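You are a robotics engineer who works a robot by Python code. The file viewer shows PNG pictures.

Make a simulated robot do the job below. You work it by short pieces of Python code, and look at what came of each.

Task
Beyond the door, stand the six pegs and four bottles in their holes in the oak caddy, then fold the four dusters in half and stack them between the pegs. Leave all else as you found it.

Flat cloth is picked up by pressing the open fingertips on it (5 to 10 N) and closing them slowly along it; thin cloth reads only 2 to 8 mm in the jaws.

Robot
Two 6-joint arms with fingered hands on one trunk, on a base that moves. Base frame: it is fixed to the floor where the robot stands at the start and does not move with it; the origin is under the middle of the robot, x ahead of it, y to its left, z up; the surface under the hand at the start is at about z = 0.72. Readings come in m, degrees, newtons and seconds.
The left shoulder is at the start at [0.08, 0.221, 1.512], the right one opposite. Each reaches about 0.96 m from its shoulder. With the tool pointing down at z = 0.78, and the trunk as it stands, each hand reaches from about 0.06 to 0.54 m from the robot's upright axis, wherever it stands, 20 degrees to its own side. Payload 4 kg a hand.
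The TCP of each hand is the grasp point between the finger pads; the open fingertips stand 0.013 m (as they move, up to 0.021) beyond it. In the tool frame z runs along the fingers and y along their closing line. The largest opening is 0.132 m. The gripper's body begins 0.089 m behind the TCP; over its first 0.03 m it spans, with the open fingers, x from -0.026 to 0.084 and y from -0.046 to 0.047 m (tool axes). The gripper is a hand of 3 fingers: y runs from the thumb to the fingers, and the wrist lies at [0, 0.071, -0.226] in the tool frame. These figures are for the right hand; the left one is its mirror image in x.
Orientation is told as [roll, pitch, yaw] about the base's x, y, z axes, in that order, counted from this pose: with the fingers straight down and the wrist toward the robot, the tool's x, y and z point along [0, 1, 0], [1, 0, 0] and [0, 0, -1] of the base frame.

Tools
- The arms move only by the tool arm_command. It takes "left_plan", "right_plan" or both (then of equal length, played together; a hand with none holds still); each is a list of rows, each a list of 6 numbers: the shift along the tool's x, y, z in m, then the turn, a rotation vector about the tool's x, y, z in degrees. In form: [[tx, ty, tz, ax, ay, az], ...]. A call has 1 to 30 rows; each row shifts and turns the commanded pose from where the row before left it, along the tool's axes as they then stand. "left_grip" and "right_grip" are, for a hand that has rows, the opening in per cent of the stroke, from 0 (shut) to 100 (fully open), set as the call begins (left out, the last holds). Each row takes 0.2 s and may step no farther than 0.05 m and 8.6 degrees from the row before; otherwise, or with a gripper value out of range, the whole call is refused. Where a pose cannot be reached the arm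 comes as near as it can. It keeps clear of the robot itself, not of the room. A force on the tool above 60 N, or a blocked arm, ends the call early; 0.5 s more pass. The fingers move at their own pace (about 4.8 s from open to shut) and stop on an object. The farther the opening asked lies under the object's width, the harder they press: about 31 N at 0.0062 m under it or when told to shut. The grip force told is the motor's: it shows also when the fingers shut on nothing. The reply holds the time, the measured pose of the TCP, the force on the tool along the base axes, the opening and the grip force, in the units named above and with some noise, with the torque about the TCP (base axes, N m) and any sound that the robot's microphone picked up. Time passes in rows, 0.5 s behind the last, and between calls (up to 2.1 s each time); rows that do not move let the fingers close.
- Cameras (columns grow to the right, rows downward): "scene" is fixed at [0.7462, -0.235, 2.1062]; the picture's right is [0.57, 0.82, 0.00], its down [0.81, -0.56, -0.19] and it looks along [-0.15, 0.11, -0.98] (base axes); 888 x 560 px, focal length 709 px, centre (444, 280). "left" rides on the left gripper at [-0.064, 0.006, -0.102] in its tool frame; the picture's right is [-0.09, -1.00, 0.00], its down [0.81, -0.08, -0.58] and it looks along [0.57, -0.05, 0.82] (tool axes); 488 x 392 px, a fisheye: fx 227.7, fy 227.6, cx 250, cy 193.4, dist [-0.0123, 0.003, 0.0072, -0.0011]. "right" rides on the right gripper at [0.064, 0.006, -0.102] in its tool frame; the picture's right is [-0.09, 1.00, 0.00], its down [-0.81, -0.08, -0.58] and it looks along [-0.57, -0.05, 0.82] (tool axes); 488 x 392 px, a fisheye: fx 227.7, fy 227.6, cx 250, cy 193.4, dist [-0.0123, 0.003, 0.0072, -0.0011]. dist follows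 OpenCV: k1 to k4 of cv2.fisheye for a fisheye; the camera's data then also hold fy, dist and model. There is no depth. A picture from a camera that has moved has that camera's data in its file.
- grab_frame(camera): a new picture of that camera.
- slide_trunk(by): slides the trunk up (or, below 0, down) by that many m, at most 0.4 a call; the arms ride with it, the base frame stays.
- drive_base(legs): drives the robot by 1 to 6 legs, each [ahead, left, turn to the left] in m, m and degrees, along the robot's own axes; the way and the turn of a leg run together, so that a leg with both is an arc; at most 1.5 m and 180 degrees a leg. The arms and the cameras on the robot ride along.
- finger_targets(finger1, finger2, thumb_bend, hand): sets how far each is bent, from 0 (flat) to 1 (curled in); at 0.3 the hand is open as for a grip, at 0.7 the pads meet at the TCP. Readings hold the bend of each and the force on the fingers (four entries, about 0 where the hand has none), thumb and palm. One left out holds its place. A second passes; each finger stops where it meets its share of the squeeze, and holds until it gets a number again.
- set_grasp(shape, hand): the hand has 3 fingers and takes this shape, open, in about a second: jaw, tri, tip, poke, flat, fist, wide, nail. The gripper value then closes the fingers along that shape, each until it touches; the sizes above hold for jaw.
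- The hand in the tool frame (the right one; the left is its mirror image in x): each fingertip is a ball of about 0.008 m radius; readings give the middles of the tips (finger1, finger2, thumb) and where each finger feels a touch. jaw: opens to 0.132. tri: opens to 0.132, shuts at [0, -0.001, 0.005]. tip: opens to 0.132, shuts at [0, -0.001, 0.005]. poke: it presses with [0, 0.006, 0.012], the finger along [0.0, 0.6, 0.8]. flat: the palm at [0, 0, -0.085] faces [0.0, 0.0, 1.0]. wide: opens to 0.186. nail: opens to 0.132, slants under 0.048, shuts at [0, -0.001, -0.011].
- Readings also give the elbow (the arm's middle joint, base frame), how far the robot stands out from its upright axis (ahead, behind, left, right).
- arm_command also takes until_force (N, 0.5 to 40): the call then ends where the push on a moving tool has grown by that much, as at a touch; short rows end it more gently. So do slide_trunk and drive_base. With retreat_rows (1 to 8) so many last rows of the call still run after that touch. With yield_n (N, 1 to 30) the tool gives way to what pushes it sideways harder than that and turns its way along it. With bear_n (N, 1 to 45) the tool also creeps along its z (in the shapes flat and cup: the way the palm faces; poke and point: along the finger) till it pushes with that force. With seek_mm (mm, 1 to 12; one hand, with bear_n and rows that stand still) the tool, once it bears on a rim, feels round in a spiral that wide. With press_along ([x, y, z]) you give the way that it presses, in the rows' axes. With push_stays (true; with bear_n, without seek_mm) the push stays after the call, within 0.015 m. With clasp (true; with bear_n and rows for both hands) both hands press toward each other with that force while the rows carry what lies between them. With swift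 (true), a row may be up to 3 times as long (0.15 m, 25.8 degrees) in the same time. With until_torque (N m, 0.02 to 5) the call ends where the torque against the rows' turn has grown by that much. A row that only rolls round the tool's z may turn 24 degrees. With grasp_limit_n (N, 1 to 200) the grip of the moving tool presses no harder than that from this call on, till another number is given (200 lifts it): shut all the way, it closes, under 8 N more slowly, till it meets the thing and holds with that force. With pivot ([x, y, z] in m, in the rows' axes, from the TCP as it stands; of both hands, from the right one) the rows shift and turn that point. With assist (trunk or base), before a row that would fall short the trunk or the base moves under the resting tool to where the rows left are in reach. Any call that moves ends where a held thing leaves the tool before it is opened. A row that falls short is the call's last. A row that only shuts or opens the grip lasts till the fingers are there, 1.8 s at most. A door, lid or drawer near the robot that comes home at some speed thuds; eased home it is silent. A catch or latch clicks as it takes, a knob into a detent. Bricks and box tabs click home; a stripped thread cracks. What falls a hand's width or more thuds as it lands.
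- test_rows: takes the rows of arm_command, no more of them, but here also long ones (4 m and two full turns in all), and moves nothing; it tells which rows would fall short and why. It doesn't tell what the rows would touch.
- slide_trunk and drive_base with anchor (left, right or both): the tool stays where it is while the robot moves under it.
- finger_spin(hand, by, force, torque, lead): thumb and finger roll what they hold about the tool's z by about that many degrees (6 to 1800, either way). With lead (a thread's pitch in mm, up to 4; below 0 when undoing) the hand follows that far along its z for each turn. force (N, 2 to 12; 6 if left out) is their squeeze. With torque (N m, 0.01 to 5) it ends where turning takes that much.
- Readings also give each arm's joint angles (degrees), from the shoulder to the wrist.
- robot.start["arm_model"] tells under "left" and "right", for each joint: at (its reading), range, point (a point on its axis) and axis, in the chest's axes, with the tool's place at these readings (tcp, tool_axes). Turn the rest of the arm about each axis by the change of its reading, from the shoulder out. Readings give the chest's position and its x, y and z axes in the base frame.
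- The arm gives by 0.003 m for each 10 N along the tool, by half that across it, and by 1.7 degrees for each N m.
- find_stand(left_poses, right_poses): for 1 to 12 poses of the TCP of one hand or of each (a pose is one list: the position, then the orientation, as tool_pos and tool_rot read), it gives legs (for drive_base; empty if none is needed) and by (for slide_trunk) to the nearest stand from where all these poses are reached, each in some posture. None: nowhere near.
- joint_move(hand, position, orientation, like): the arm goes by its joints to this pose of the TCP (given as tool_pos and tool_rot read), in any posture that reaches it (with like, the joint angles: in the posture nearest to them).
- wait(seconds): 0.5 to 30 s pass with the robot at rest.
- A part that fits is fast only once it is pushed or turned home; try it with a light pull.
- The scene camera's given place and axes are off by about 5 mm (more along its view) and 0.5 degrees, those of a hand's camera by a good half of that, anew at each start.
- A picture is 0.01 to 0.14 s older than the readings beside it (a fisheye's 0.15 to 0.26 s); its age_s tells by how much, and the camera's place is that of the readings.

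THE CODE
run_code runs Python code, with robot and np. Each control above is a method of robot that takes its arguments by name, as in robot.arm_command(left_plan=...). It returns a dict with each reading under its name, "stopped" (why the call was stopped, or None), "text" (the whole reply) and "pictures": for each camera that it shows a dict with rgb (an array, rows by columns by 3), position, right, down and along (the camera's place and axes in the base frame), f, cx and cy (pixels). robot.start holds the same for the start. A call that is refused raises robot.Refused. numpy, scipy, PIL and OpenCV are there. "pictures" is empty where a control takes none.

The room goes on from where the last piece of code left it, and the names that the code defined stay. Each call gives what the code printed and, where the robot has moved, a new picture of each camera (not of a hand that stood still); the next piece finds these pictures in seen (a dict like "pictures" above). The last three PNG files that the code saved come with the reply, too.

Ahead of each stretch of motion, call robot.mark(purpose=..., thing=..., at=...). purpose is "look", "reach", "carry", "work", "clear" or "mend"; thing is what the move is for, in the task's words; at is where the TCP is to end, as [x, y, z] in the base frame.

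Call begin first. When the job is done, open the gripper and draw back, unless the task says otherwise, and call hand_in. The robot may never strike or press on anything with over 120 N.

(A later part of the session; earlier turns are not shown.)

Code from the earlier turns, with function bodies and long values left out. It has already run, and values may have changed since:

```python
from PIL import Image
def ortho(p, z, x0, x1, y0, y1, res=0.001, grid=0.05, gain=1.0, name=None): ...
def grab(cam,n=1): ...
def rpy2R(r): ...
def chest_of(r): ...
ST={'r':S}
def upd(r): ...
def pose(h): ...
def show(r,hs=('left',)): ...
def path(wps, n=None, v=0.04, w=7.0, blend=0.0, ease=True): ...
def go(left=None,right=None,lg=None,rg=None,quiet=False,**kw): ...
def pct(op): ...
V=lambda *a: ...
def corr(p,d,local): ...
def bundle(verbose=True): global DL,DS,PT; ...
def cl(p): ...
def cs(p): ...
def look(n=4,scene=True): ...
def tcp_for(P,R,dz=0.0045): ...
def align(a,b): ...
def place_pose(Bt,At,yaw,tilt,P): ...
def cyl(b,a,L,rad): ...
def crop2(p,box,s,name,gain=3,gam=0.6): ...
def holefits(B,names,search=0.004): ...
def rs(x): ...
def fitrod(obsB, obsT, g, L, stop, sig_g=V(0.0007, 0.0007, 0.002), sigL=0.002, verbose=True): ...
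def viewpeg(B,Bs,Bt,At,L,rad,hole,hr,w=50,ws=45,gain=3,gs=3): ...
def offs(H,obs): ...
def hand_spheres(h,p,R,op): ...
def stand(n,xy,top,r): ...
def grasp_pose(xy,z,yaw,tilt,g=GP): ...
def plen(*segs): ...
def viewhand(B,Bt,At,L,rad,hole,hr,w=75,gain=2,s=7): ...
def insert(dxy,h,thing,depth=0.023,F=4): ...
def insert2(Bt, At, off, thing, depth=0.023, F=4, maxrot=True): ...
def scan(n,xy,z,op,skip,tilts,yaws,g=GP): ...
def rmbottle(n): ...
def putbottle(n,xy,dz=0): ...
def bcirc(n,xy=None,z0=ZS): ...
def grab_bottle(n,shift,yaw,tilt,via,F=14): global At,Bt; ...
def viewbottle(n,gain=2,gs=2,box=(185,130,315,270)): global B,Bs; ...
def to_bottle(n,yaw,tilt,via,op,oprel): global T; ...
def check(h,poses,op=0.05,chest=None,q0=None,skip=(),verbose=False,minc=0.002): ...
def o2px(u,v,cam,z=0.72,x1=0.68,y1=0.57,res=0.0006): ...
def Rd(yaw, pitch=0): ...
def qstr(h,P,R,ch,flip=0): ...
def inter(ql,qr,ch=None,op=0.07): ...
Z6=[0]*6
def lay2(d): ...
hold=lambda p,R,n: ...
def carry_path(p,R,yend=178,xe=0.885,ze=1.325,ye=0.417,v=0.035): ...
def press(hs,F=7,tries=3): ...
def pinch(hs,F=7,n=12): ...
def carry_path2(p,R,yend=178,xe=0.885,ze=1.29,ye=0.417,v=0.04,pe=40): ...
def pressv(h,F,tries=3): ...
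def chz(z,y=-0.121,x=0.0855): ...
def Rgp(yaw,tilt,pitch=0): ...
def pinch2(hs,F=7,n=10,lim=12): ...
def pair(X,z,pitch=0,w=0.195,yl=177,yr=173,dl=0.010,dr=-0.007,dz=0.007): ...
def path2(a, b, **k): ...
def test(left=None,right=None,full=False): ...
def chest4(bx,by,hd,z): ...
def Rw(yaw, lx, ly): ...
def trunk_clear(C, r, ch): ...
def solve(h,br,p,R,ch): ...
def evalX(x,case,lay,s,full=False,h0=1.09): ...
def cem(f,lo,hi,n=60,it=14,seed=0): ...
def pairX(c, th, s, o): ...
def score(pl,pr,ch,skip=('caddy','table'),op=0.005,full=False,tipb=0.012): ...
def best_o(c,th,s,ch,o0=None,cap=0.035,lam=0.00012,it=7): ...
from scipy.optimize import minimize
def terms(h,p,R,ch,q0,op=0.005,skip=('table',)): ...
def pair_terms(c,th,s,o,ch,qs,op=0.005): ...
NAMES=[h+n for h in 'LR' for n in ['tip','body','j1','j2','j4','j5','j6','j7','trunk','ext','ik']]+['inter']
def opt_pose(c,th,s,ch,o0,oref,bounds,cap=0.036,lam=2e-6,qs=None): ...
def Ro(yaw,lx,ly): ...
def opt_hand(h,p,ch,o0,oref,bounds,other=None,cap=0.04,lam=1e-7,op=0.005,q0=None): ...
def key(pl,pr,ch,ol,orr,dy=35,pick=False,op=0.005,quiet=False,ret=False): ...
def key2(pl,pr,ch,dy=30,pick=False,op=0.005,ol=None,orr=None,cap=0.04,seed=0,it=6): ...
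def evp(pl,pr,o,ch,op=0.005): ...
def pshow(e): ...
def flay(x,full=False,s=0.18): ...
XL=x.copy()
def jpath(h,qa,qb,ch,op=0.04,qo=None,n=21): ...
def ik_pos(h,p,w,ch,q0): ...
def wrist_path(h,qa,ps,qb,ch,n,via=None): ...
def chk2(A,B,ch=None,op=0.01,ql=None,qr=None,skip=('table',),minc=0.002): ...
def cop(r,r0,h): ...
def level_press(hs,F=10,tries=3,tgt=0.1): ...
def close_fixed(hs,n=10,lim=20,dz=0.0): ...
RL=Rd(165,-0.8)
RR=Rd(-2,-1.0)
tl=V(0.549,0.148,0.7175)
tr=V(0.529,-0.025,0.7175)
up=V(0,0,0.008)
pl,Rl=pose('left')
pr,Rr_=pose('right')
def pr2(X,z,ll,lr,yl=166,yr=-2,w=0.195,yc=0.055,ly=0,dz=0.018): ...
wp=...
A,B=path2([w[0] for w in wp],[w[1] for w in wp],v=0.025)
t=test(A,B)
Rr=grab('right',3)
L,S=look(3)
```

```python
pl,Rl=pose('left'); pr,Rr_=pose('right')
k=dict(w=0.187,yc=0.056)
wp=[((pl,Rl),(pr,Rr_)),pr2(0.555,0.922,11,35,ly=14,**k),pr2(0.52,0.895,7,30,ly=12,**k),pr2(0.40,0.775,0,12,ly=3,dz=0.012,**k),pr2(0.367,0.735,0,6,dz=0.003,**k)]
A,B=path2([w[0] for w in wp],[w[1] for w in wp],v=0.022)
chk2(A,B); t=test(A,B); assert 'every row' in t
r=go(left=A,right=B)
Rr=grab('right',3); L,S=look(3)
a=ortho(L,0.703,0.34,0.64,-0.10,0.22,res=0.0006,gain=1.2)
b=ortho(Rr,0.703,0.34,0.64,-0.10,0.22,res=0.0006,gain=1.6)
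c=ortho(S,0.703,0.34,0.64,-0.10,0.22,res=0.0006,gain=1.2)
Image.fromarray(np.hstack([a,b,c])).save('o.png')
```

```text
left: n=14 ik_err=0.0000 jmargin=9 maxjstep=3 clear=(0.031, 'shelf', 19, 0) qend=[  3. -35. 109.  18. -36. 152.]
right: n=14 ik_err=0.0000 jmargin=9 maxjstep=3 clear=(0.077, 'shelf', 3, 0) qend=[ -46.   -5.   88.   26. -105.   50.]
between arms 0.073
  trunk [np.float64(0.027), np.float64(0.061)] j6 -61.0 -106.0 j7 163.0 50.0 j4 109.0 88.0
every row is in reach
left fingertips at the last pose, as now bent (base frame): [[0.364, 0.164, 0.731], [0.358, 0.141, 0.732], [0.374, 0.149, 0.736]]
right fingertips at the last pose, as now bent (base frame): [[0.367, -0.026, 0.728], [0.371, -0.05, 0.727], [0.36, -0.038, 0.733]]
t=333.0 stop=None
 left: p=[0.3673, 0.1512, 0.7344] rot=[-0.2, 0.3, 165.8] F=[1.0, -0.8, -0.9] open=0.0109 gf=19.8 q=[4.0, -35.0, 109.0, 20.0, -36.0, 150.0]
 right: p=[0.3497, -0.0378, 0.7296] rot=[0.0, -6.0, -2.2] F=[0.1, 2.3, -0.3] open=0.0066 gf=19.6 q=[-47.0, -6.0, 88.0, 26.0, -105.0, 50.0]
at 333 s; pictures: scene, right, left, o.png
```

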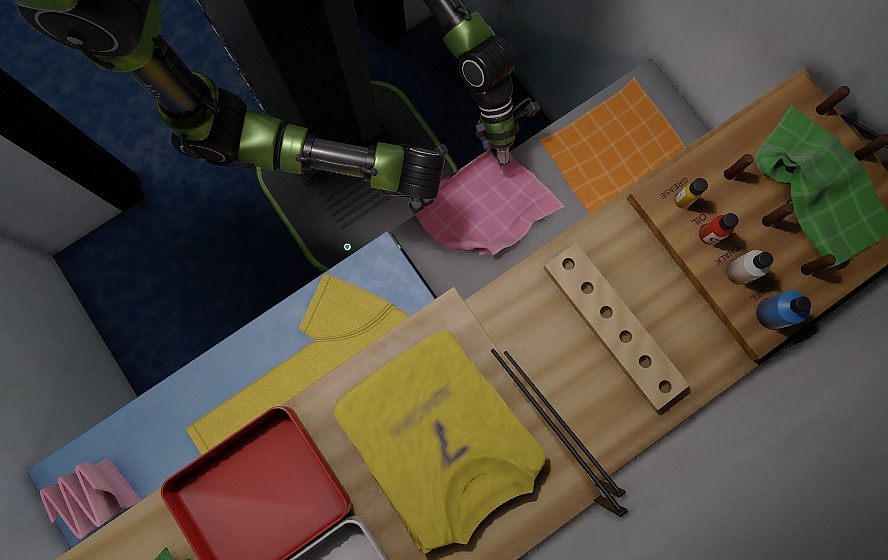

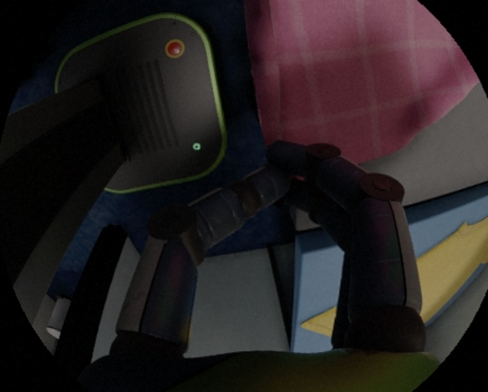

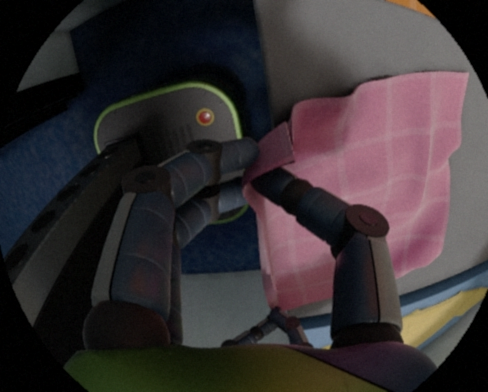

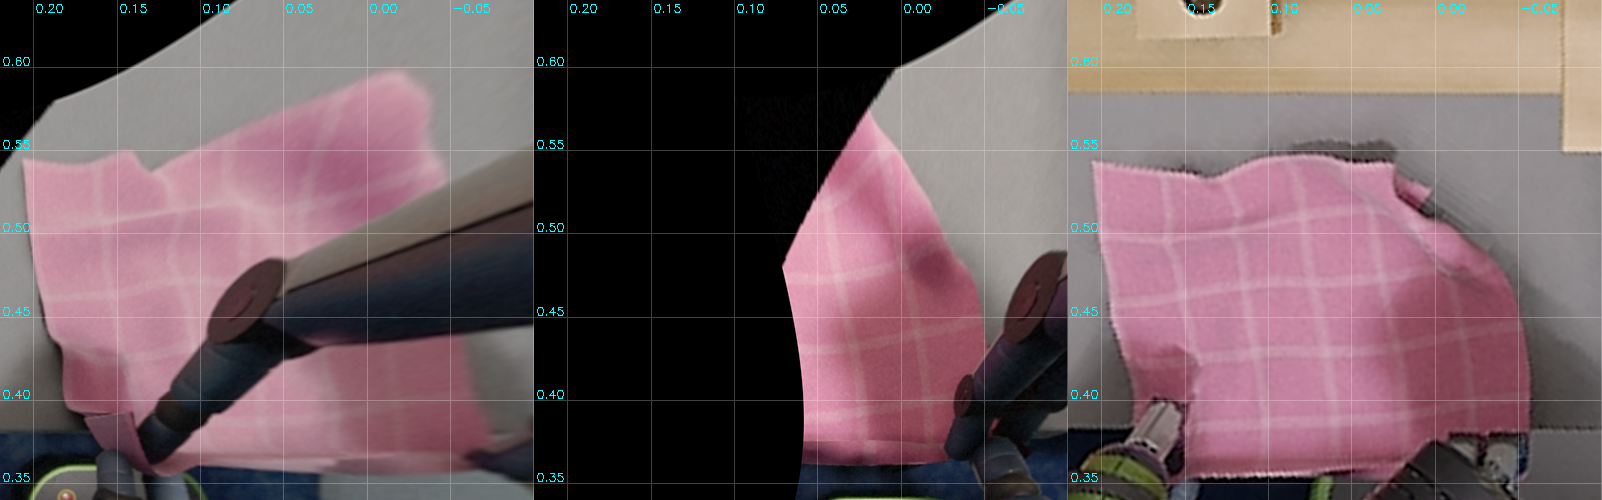

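```python
robot.mark(purpose='reach',thing='pink duster (middle line)',at=[0.425,0.158,0.715])
pl,Rl=pose('left'); pr,Rr_=pose('right')
RL=Rd(166); RR=Rd(4)
A=path([(pl,Rl),(pl+V(-0.02,0,0.002),Rl)],n=6)+path([(pl+V(-0.02,0,0.002),Rl),(pl+V(-0.018,0,0.04),Rl),(V(0.42,0.156,0.765),RL)],n=7,blend=0.5)
B=path([(pr,Rr_),(pr+V(-0.008,0,0.002),Rr_)],n=6)+path([(pr+V(-0.008,0,0.002),Rr_),(pr+V(-0.006,0,0.04),Ro(-2,12,3)),(V(0.435,-0.025,0.765),Ro(2,10,2))],n=7,blend=0.5)
chk2(A,B,op=0.04); t=test(A,B); assert 'every row' in t
r=go(left=A,right=B,lg=pct(0.042),rg=pct(0.046))
Rr=grab('right',3); L,S=look(3)
a=ortho(L,0.703,0.34,0.60,-0.10,0.22,res=0.0005,gain=1.2)
b=ortho(Rr,0.703,0.34,0.60,-0.10,0.22,res=0.0005,gain=1.8)
Image.fromarray(np.hstack([a,b])).save('o.png'); ortho(S,0.703,0.34,0.60,-0.10,0.22,res=0.0005,gain=1.2,name='o2.png');
```

```text
left: n=13 ik_err=0.0000 jmargin=18 maxjstep=3 clear=(0.191, 'shelf', 25, 12) qend=[  4. -28. 111.  16. -45. 154.]
right: n=13 ik_err=0.0000 jmargin=4 maxjstep=5 clear=(0.106, 'shelf', 34, 12) qend=[ -40.    2.   86.   20. -111.   40.]
between arms 0.067
  trunk [np.float64(0.022), np.float64(0.061)] j6 -45.0 -111.0 j7 154.0 51.0 j4 109.0 86.0
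every row is in reach
left fingertips at the last pose, as now bent (base frame): [[0.417, 0.169, 0.762], [0.411, 0.146, 0.763], [0.427, 0.154, 0.766]]
right fingertips at the last pose, as now bent (base frame): [[0.451, -0.012, 0.765], [0.457, -0.036, 0.764], [0.446, -0.025, 0.77]]
t=336.1 stop=None
 left: p=[0.4212, 0.156, 0.765] rot=[0.3, 0.1, 165.8] F=[1.2, 1.3, 0.5] open=0.0425 gf=0.0 q=[5.0, -29.0, 111.0, 17.0, -45.0, 153.0]
 right: p=[0.436, -0.0252, 0.7649] rot=[1.7, -10.0, 1.9] F=[-0.9, 0.1, -0.7] open=0.046 gf=0.1 q=[-40.0, 2.0, 86.0, 20.0, -111.0, 41.0]
at 336 s; pictures: scene, right, left, o.png, o2.png
```

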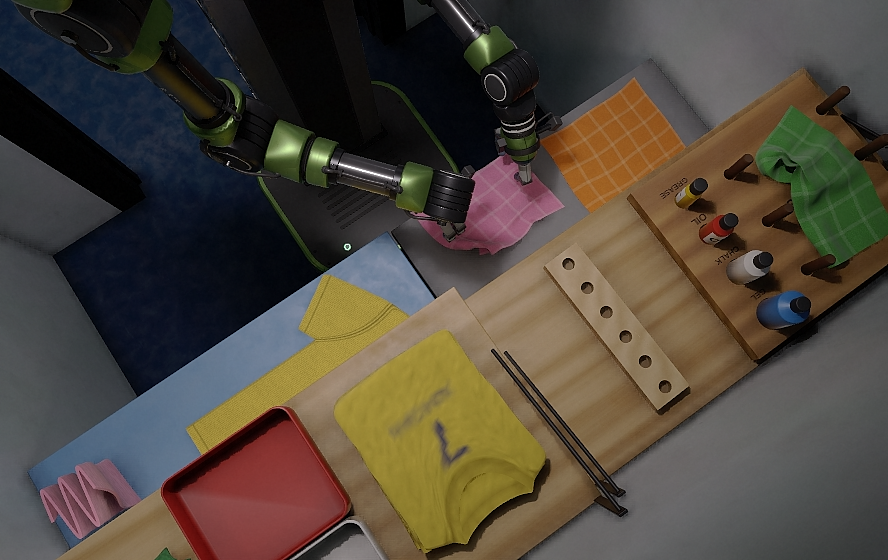

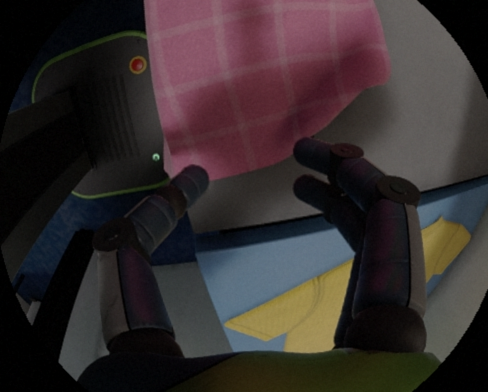

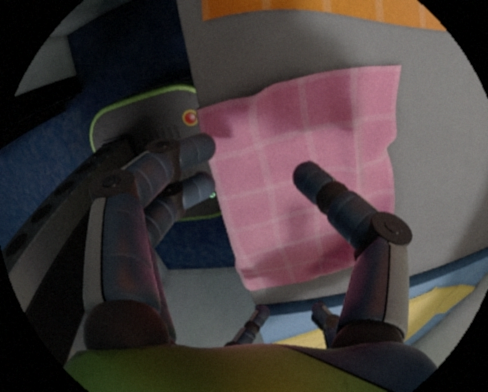

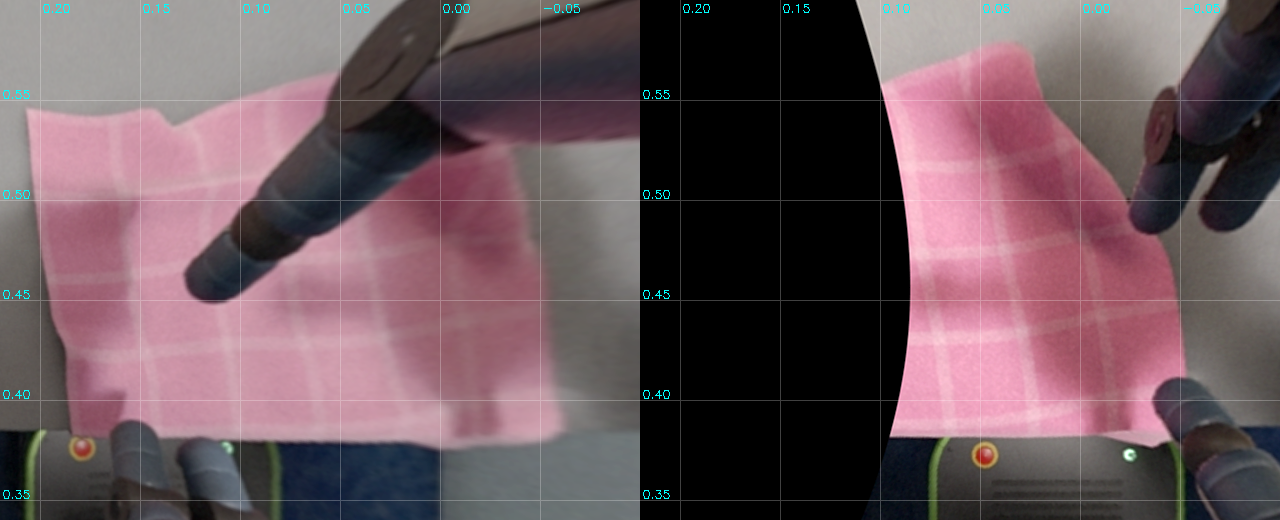

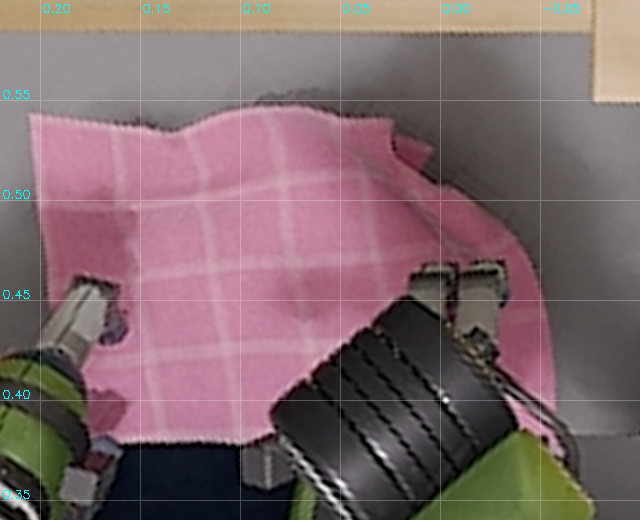

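```python
ch=chest_of(ST['r'])
for cz in (1.4215,1.45,1.47):
    c=(V(ch[0][0],ch[0][1],cz),ch[1])
    print(cz,[solve('right',0,V(0.447,-0.021,0.715),Rd(y),c).round(0) for y in (7,0,-8)],solve('left',0,V(0.425,0.16,0.715),Rd(171),c).round(0))
print(XL.round(3))
```

```text
1.4215 [array([ -37.,   14.,   61.,   20., -110.,   31.]), array([ -36.,   13.,   63.,   24., -108.,   37.]), array([ -35.,   12.,   64.,   27., -105.,   43.])] [  4. -26. 100.  13. -36. 160.]
1.45 [array([ -37.,   16.,   52.,   20., -104.,   29.]), array([ -36.,   15.,   54.,   23., -102.,   34.]), array([ -35.,   14.,   56.,   27., -100.,   41.])] [  4. -24.  94.  15. -32. 158.]
1.47 [array([-37.,  19.,  45.,  19., -99.,  27.]), array([-36.,  18.,  46.,  23., -97.,  32.]), array([-35.,  16.,  48.,  26., -96.,  38.])] [  4. -23.  90.  16. -29. 156.]
[ 4.2000e-02  9.4000e-02  1.5340e+00  9.2918e+01  2.6945e+01  3.7730e+00
 -7.8798e+01  1.7791e+01  3.9557e+01  8.5061e+01  2.8100e+01  2.5000e+01
 -7.9571e+01  3.3438e+01  4.0706e+01]
at 336 s; pictures: none, as the robot has not moved
```

```python
pl,Rl=pose('left'); pr,Rr_=pose('right')
RL=Rd(171); RR=Rd(3,-0.3)
a=[(pl,Rl),(V(0.4255,0.160,0.735),RL),(V(0.4255,0.160,0.7175),RL)]
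b=[(pr,Rr_),(V(0.447,-0.021,0.735),Ro(3,3,0)),(V(0.447,-0.021,0.7175),RR)]
A,B=path2(a,b,v=0.02,w=4,blend=0.4)
chk2(A,B,op=0.046); t=test(A,B); assert 'every row' in t
r=go(left=A,right=B)
r=level_press(['left','right'],10,tries=2)
Rr=grab('right',3); L=look(3,False)
crop2(L,(100,50,400,300),2.5,'l.png',gain=1.4,gam=1.0); crop2(Rr,(100,50,400,300),2.5,'r.png',gain=2.2,gam=0.9)
```

```text
left: n=4 ik_err=0.0000 jmargin=12 maxjstep=4 clear=(0.193, 'shelf', 25, 0) qend=[  4. -26. 101.  13. -37. 160.]
right: n=4 ik_err=0.0000 jmargin=4 maxjstep=8 clear=(0.074, 'shelf', 34, 2) qend=[ -37.   13.   63.   22. -109.   35.]
between arms 0.063
  trunk [np.float64(0.026), np.float64(0.078)] j6 -44.0 -111.0 j7 160.0 39.0 j4 101.0 63.0
every row is in reach
left fingertips at the last pose, as now bent (base frame): [[0.398, 0.176, 0.712], [0.394, 0.152, 0.712], [0.455, 0.155, 0.713]]
right fingertips at the last pose, as now bent (base frame): [[0.476, -0.007, 0.712], [0.477, -0.031, 0.712], [0.414, -0.022, 0.713]]
t=337.5 stop=None
 left: p=[0.4247, 0.1603, 0.7175] rot=[-0.3, -0.4, 171.0] F=[1.4, 1.1, -0.4] open=0.0425 gf=0.0 q=[4.0, -26.0, 101.0, 13.0, -37.0, 160.0]
 right: p=[0.4463, -0.021, 0.718] rot=[-0.1, -0.2, 2.9] F=[-0.3, -0.1, -0.8] open=0.0464 gf=0.1 q=[-37.0, 12.0, 64.0, 22.0, -109.0, 35.0]
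0 left F 11.4 share -0.45 x -0.0027 z 0.715 pitch -0.1
0 right F 13.2 share -0.33 x -0.0017 z 0.715 pitch -0.1
1 left F 11.3 share 0.35 x -0.0076 z 0.7151 pitch 0.0
1 right F 11.1 share -0.1 x -0.0112 z 0.715 pitch 0.1
at 340 s; pictures: scene, right, left, l.png, r.png
```

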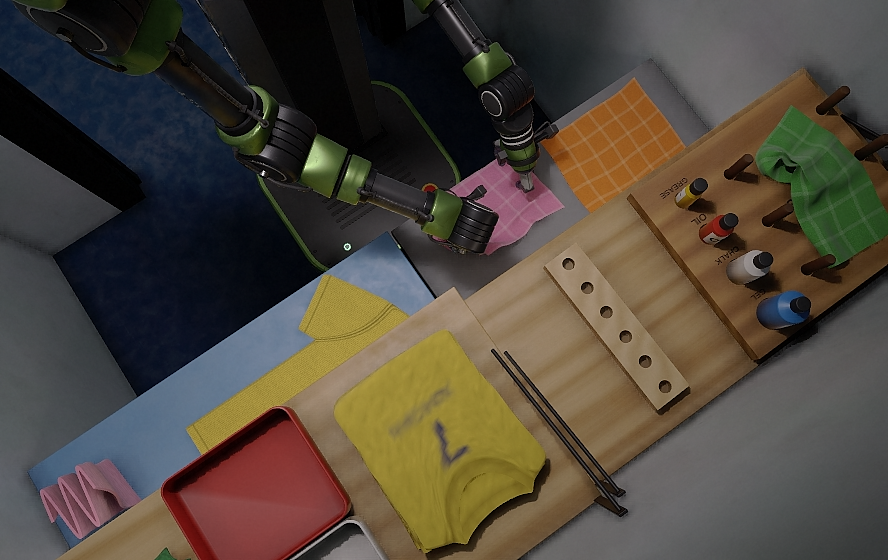

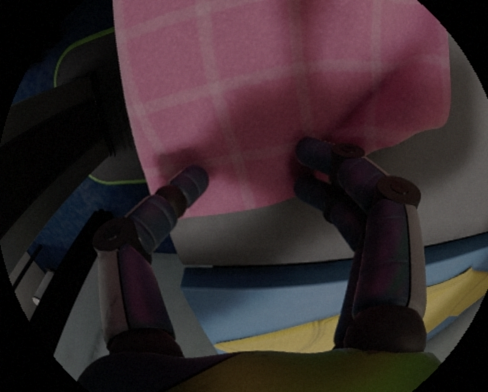

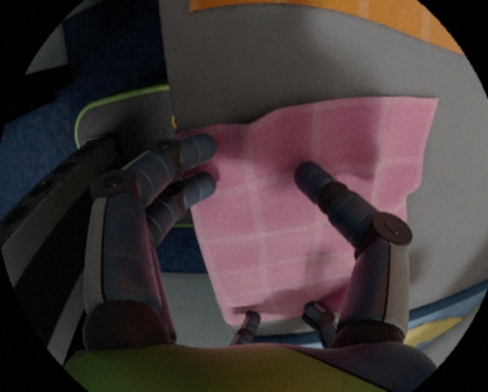

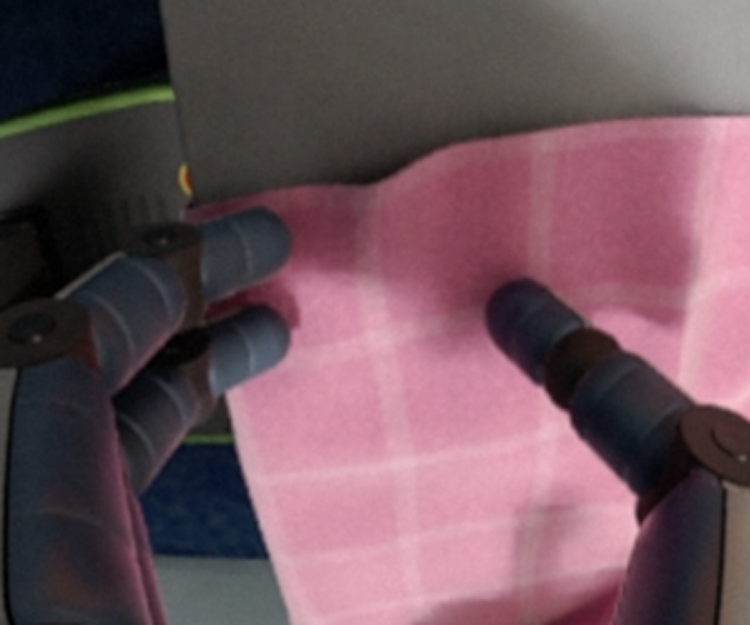

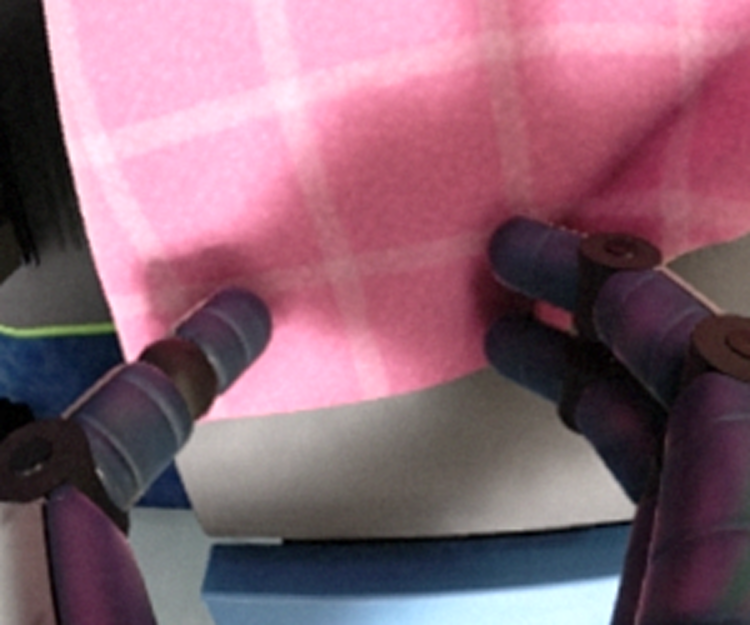

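```python
r=close_fixed(['left','right'],n=9,lim=20,dz=0.001)
Rr=grab('right',3); L=look(3,False)
crop2(L,(100,50,400,300),2.5,'l.png',gain=1.4,gam=1.0); crop2(Rr,(100,50,400,300),2.5,'r.png',gain=2.2,gam=0.9)
```

```text
t=344.9 stop=None
 left: p=[0.4233, 0.16, 0.7135] rot=[-0.2, -0.1, 171.1] F=[-3.6, 1.7, 9.1] open=0.0113 gf=19.9 q=[4.0, -26.0, 100.0, 13.0, -36.0, 159.0]
 right: p=[0.4472, -0.0208, 0.7144] rot=[0.1, 0.0, 2.9] F=[2.8, -1.2, 9.5] open=0.0004 gf=20.5 q=[-37.0, 13.0, 62.0, 22.0, -108.0, 35.0]
[[-0.0121, 0.023, 0.0039], [0.0122, 0.0181, 0.0032], [-0.0002, 0.0081, -0.0022]]
[[0.012, 0.0029, 0.0054], [-0.0122, 0.0033, 0.0041], [-0.0004, -0.0118, 0.0043]]
at 345 s; pictures: scene, right, left, l.png, r.png
```

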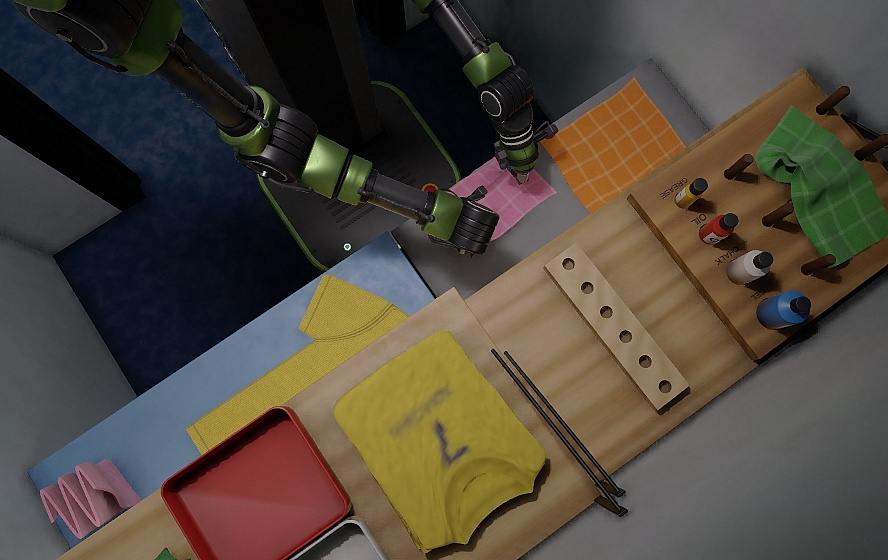

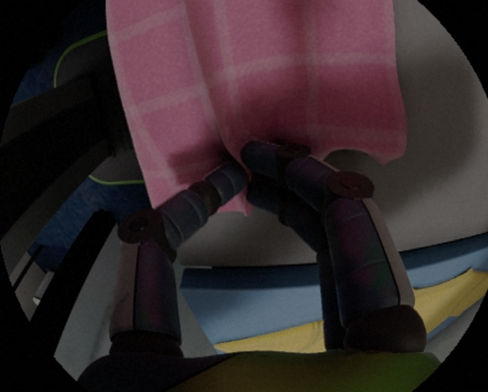

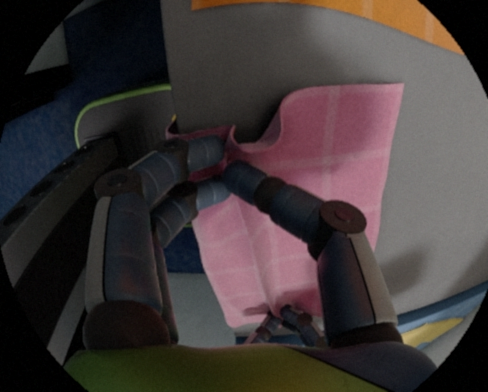

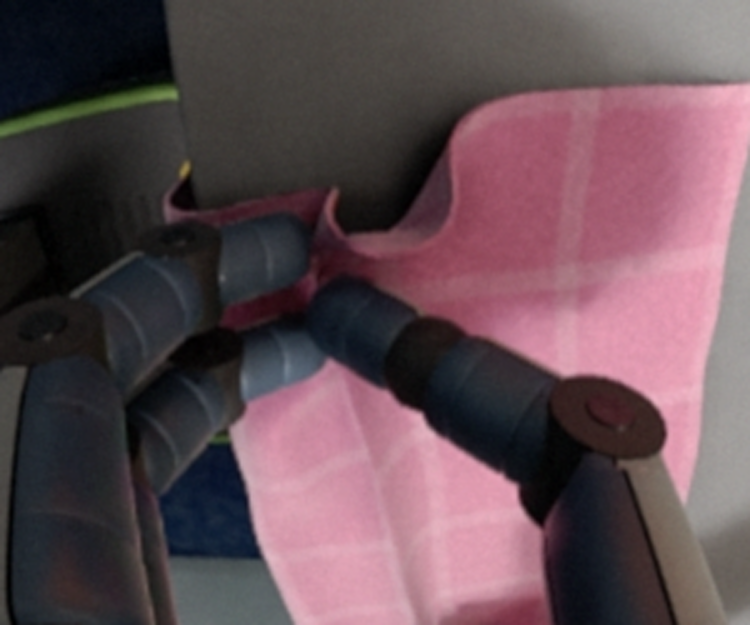

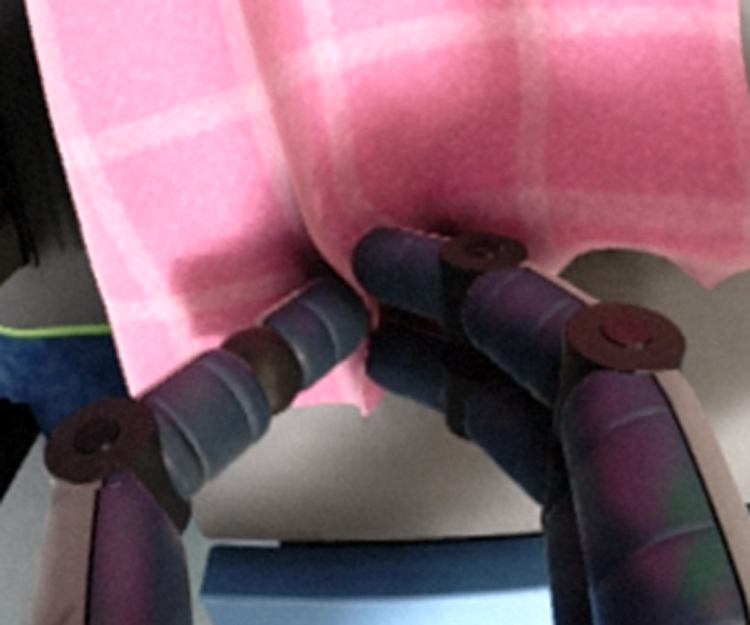

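```python
robot.mark(purpose='work',thing='pink duster (fold in half by lifting its middle line)',at=[0.47,0.16,0.86])
def padoff(h):
    t=np.array(ST['r'][h+'_fingertips']); return 0.5*(t[:2].mean(0)+t[2])*V(0,1,1)
OFF={h:padoff(h) for h in ('left','right')}; print(OFF)
def at(h,c,o): 
    R=Ro(*o); return (c-R@OFF[h],R)
pl,Rl=pose('left'); pr,Rr_=pose('right')
print(pl+Rl@OFF['left'],pr+Rr_@OFF['right'])
def pp(X,z,ol,orr,w=0.185,yc=0.068): return at('left',V(X,yc+w/2,z),ol),at('right',V(X,yc-w/2,z),orr)
wp=[((pl,Rl),(pr,Rr_)),(at('left',V(0.412,0.16,0.735),(171,0,0)),at('right',V(0.443,-0.021,0.735),(2,7,1))),pp(0.45,0.80,(168,2,0),(-2,20,6)),pp(0.47,0.86,(167,4,0),(-4,28,10))]
A,B=path2([w[0] for w in wp],[w[1] for w in wp],v=0.02)
chk2(A,B); t=test(A,B); assert 'every row' in t
r=go(left=A,right=B)
Rr=grab('right',3); L,S=look(3)
crop2(L,(100,30,400,340),2.5,'l.png',gain=1.4,gam=0.9); crop2(Rr,(60,0,360,300),2.5,'r.png',gain=1.8,gam=0.9)
crop2(S,(400,130,600,290),4,'s.png',gain=1.4,gam=0.8)
```

```text
{'left': array([-0.      ,  0.014325,  0.000675]), 'right': array([-0.      , -0.00435 ,  0.004525])}
[0.4091467  0.16221873 0.71285001] [ 0.44285517 -0.02101219  0.70987501]
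left: n=10 ik_err=0.0000 jmargin=10 maxjstep=3 clear=(0.104, 'shelf', 25, 9) qend=[  3. -22. 122.  12. -58. 161.]
right: n=10 ik_err=0.0000 jmargin=6 maxjstep=9 clear=(0.077, 'shelf', 34, 0) qend=[ -38.   -6.  110.   17. -106.   43.]
between arms 0.063
  trunk [np.float64(0.03), np.float64(0.062)] j6 -58.0 -109.0 j7 162.0 43.0 j4 102.0 67.0
every row is in reach
left fingertips at the last pose, as now bent (base frame): [[0.465, 0.174, 0.853], [0.463, 0.15, 0.854], [0.476, 0.159, 0.86]]
right fingertips at the last pose, as now bent (base frame): [[0.476, -0.013, 0.861], [0.475, -0.037, 0.857], [0.463, -0.024, 0.854]]
t=347.5 stop=None
 left: p=[0.4843, 0.1575, 0.8582] rot=[-0.9, 4.0, 167.1] F=[0.4, 0.4, -0.7] open=0.0066 gf=20.3 q=[4.0, -23.0, 122.0, 13.0, -57.0, 160.0]
 right: p=[0.4711, -0.0253, 0.8614] rot=[12.8, -26.6, -7.0] F=[-0.4, 1.1, -0.4] open=0.0 gf=20.0 q=[-39.0, -6.0, 110.0, 18.0, -106.0, 43.0]
at 348 s; pictures: scene, right, left, l.png, r.png, s.png
```

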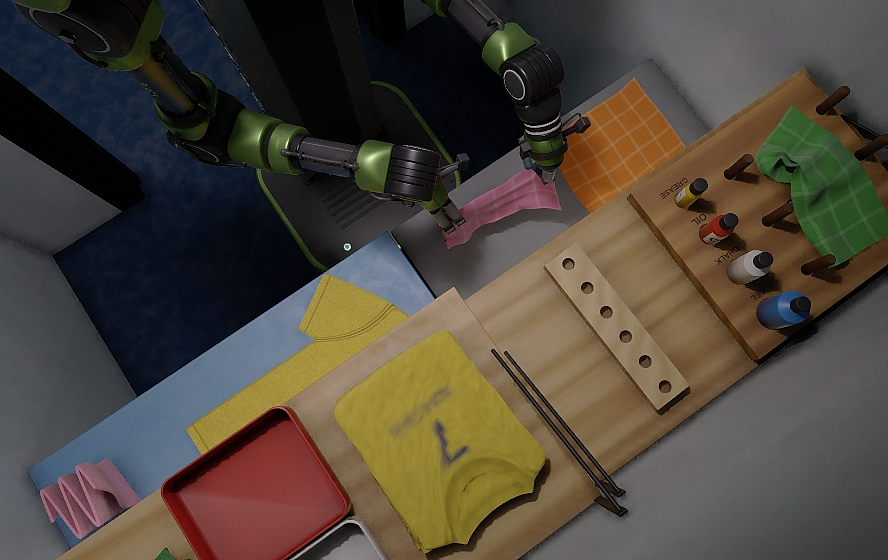

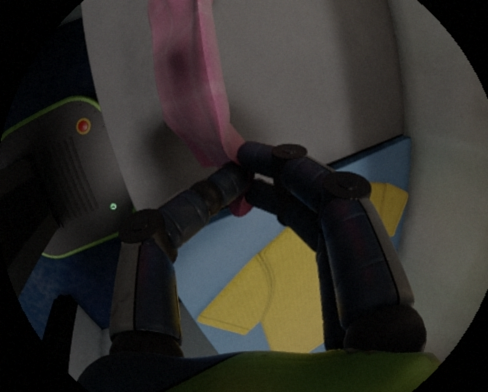

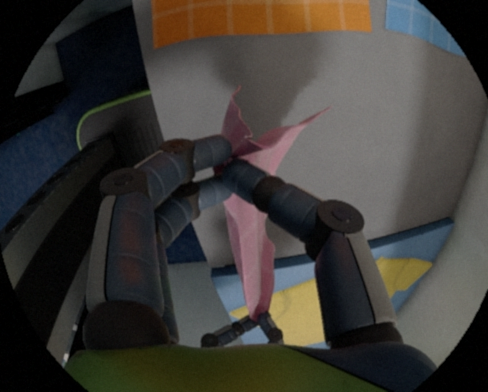

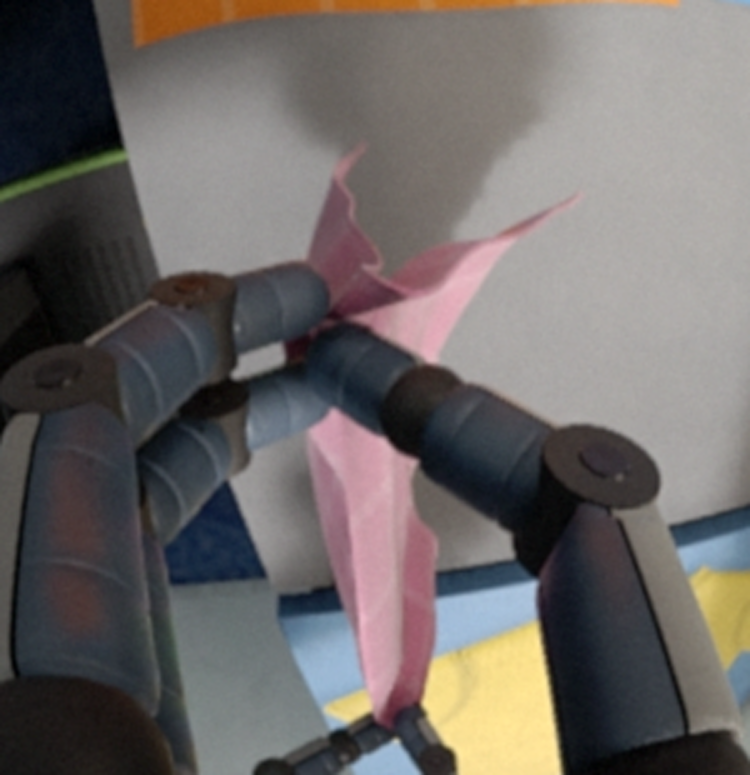

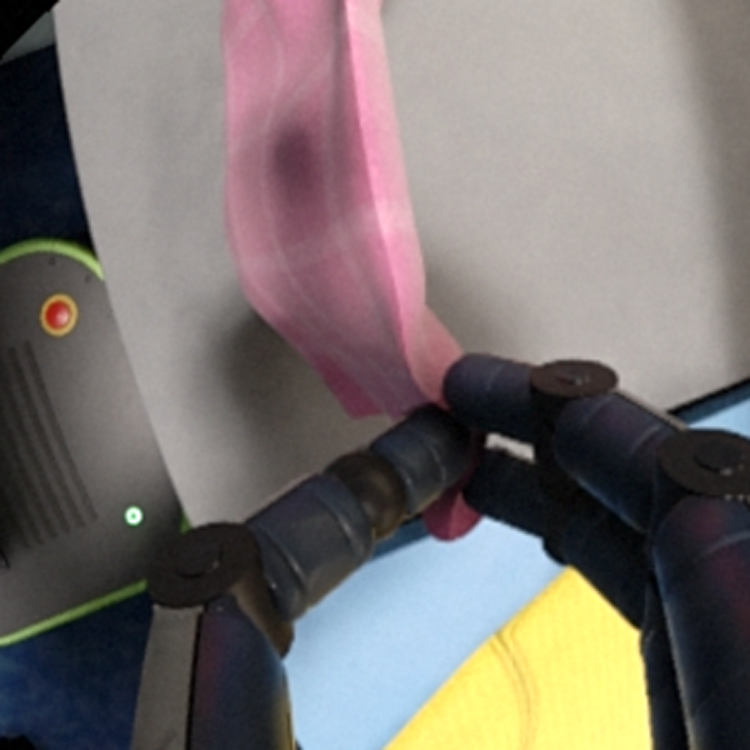

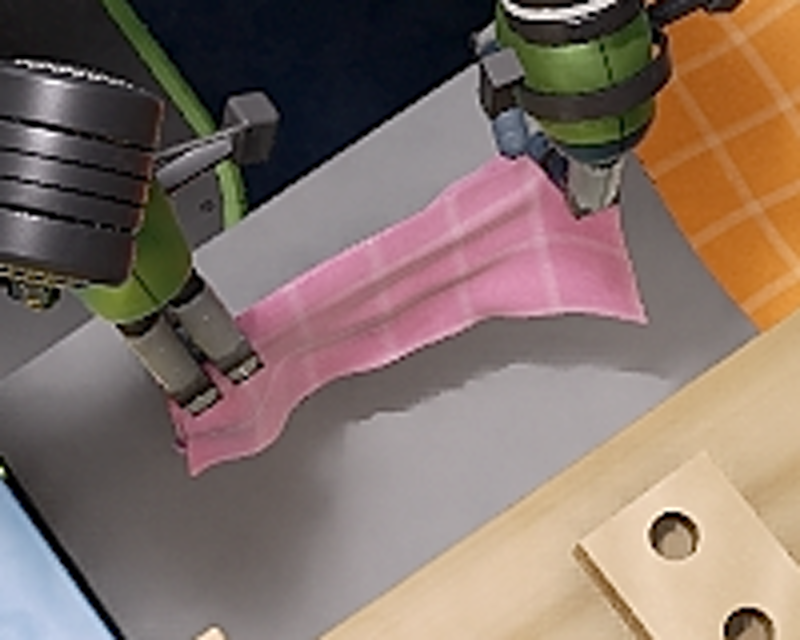

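```python
OFF={h:padoff(h) for h in ('left','right')}; print(OFF)
def evc(cl_,cr_,o,ch,op=0.005):
    return evp(at('left',cl_,o[:3])[0],at('right',cr_,o[3:])[0],o,ch,op)
LAY=[(0.36,1.222,0.005),(0.457,1.108,0.022)]; S_=0.185
def flay(x,full=False):
    bx,by,cz=x[:3]; ch=chest4(bx,by,0,cz); c=0
    for k,(y,z,op) in enumerate(LAY):
        o=x[3+6*k:9+6*k]; e=evc(V(0.79+S_/2,y,z),V(0.79-S_/2,y,z),o,ch,op)
        if e is None: return -10
        t=e[2].copy(); t[[0,11]]+=0.012
        c+=(np.maximum(0.038-t,0)**2).sum()*10+2e-7*((o-np.array([80,0,0,-92,0,0]))**2*np.array([2,0.5,1,2,0.5,1])).sum()*(1 if k else 0.3)
        if full: print(o.round(0),pshow(e))
    c+=2e-7*((x[3:9]-x[9:15])**2).sum()
    if full: print('stand',x[:3].round(3),c)
    return -c
lo=np.array([0.045,0.15,1.46]+[65,10,-15,-110,-15,10]*2); hi=np.array([0.08,0.195,1.575]+[100,50,25,-75,45,45]*2)
x0=np.array([0.05,0.18,1.55, 90,28,2,-95,15,35, 88,26,18,-95,20,40.])
res=minimize(lambda u:-1e4*flay(lo+u*(hi-lo)),(x0-lo)/(hi-lo),method='L-BFGS-B',bounds=[(0,1)]*15,options=dict(eps=0.01,maxiter=40)); XL=lo+res.x*(hi-lo); flay(XL,True)
x,v=cem(flay,lo,hi,n=50,it=14,seed=3)
res=minimize(lambda u:-1e4*flay(lo+u*(hi-lo)),(x-lo)/(hi-lo),method='L-BFGS-B',bounds=[(0,1)]*15,options=dict(eps=0.01,maxiter=25)); XL2=lo+res.x*(hi-lo); flay(XL2,True)
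```

```text
{'left': array([-0.      ,  0.013475,  0.001425]), 'right': array([-0.      , -0.004175,  0.00355 ])}
[ 86.  29.   2. -94.  18.  32.] L [  0.  50.  60.  38. -86.  81.] R [-23.  30.  86.  58. -67. 112.] inter:0.039,Lbody:0.043,Ltip:0.059,Rtip:0.078 (51, 24)
[ 84.  26.  12. -96.  19.  33.] L [  5.  51.  40.  30. -76.  67.] R [-32.  35.  58.  68. -47.  93.] Ltip:0.032,Rtip:0.034,Lbody:0.036,inter:0.039 (51, 25)
stand [0.049 0.18  1.552] 0.0005241153191138287
[ 80.  26.   5. -88.  18.  32.] L [ -2.  52.  56.  33. -89.  78.] R [-22.  29.  85.  61. -70. 105.] Lbody:0.038,inter:0.039,Ltip:0.060,Rtip:0.077 (51, 25)
[ 76.  26.  12. -86.  20.  28.] L [  4.  53.  36.  28. -78.  61.] R [-32.  34.  59.  61. -53.  88.] Ltip:0.029,Rtip:0.032,Lbody:0.036,Lext:0.041 (51, 25)
stand [0.056 0.191 1.57 ] 0.00045172857344138583
at 348 s; pictures: none, as the robot has not moved
```

```python
L,S=look(4,True)
Rr=grab('right',4)
```

```text
at 349 s; pictures: none, as the robot has not moved
```

```python
print(NAMES)
Image.fromarray(S['rgb']).resize((1332,840),Image.BICUBIC).save('s.png')
crop2(L,(0,0,488,392),2,'l.png',gain=1.3,gam=0.7)
crop2(Rr,(0,0,488,392),2,'r.png',gain=1.3,gam=0.7)
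```

```text
['Ltip', 'Lbody', 'Lj1', 'Lj2', 'Lj4', 'Lj5', 'Lj6', 'Lj7', 'Ltrunk', 'Lext', 'Lik', 'Rtip', 'Rbody', 'Rj1', 'Rj2', 'Rj4', 'Rj5', 'Rj6', 'Rj7', 'Rtrunk', 'Rext', 'Rik', 'inter']
at 349 s; pictures: s.png, l.png, r.png
```

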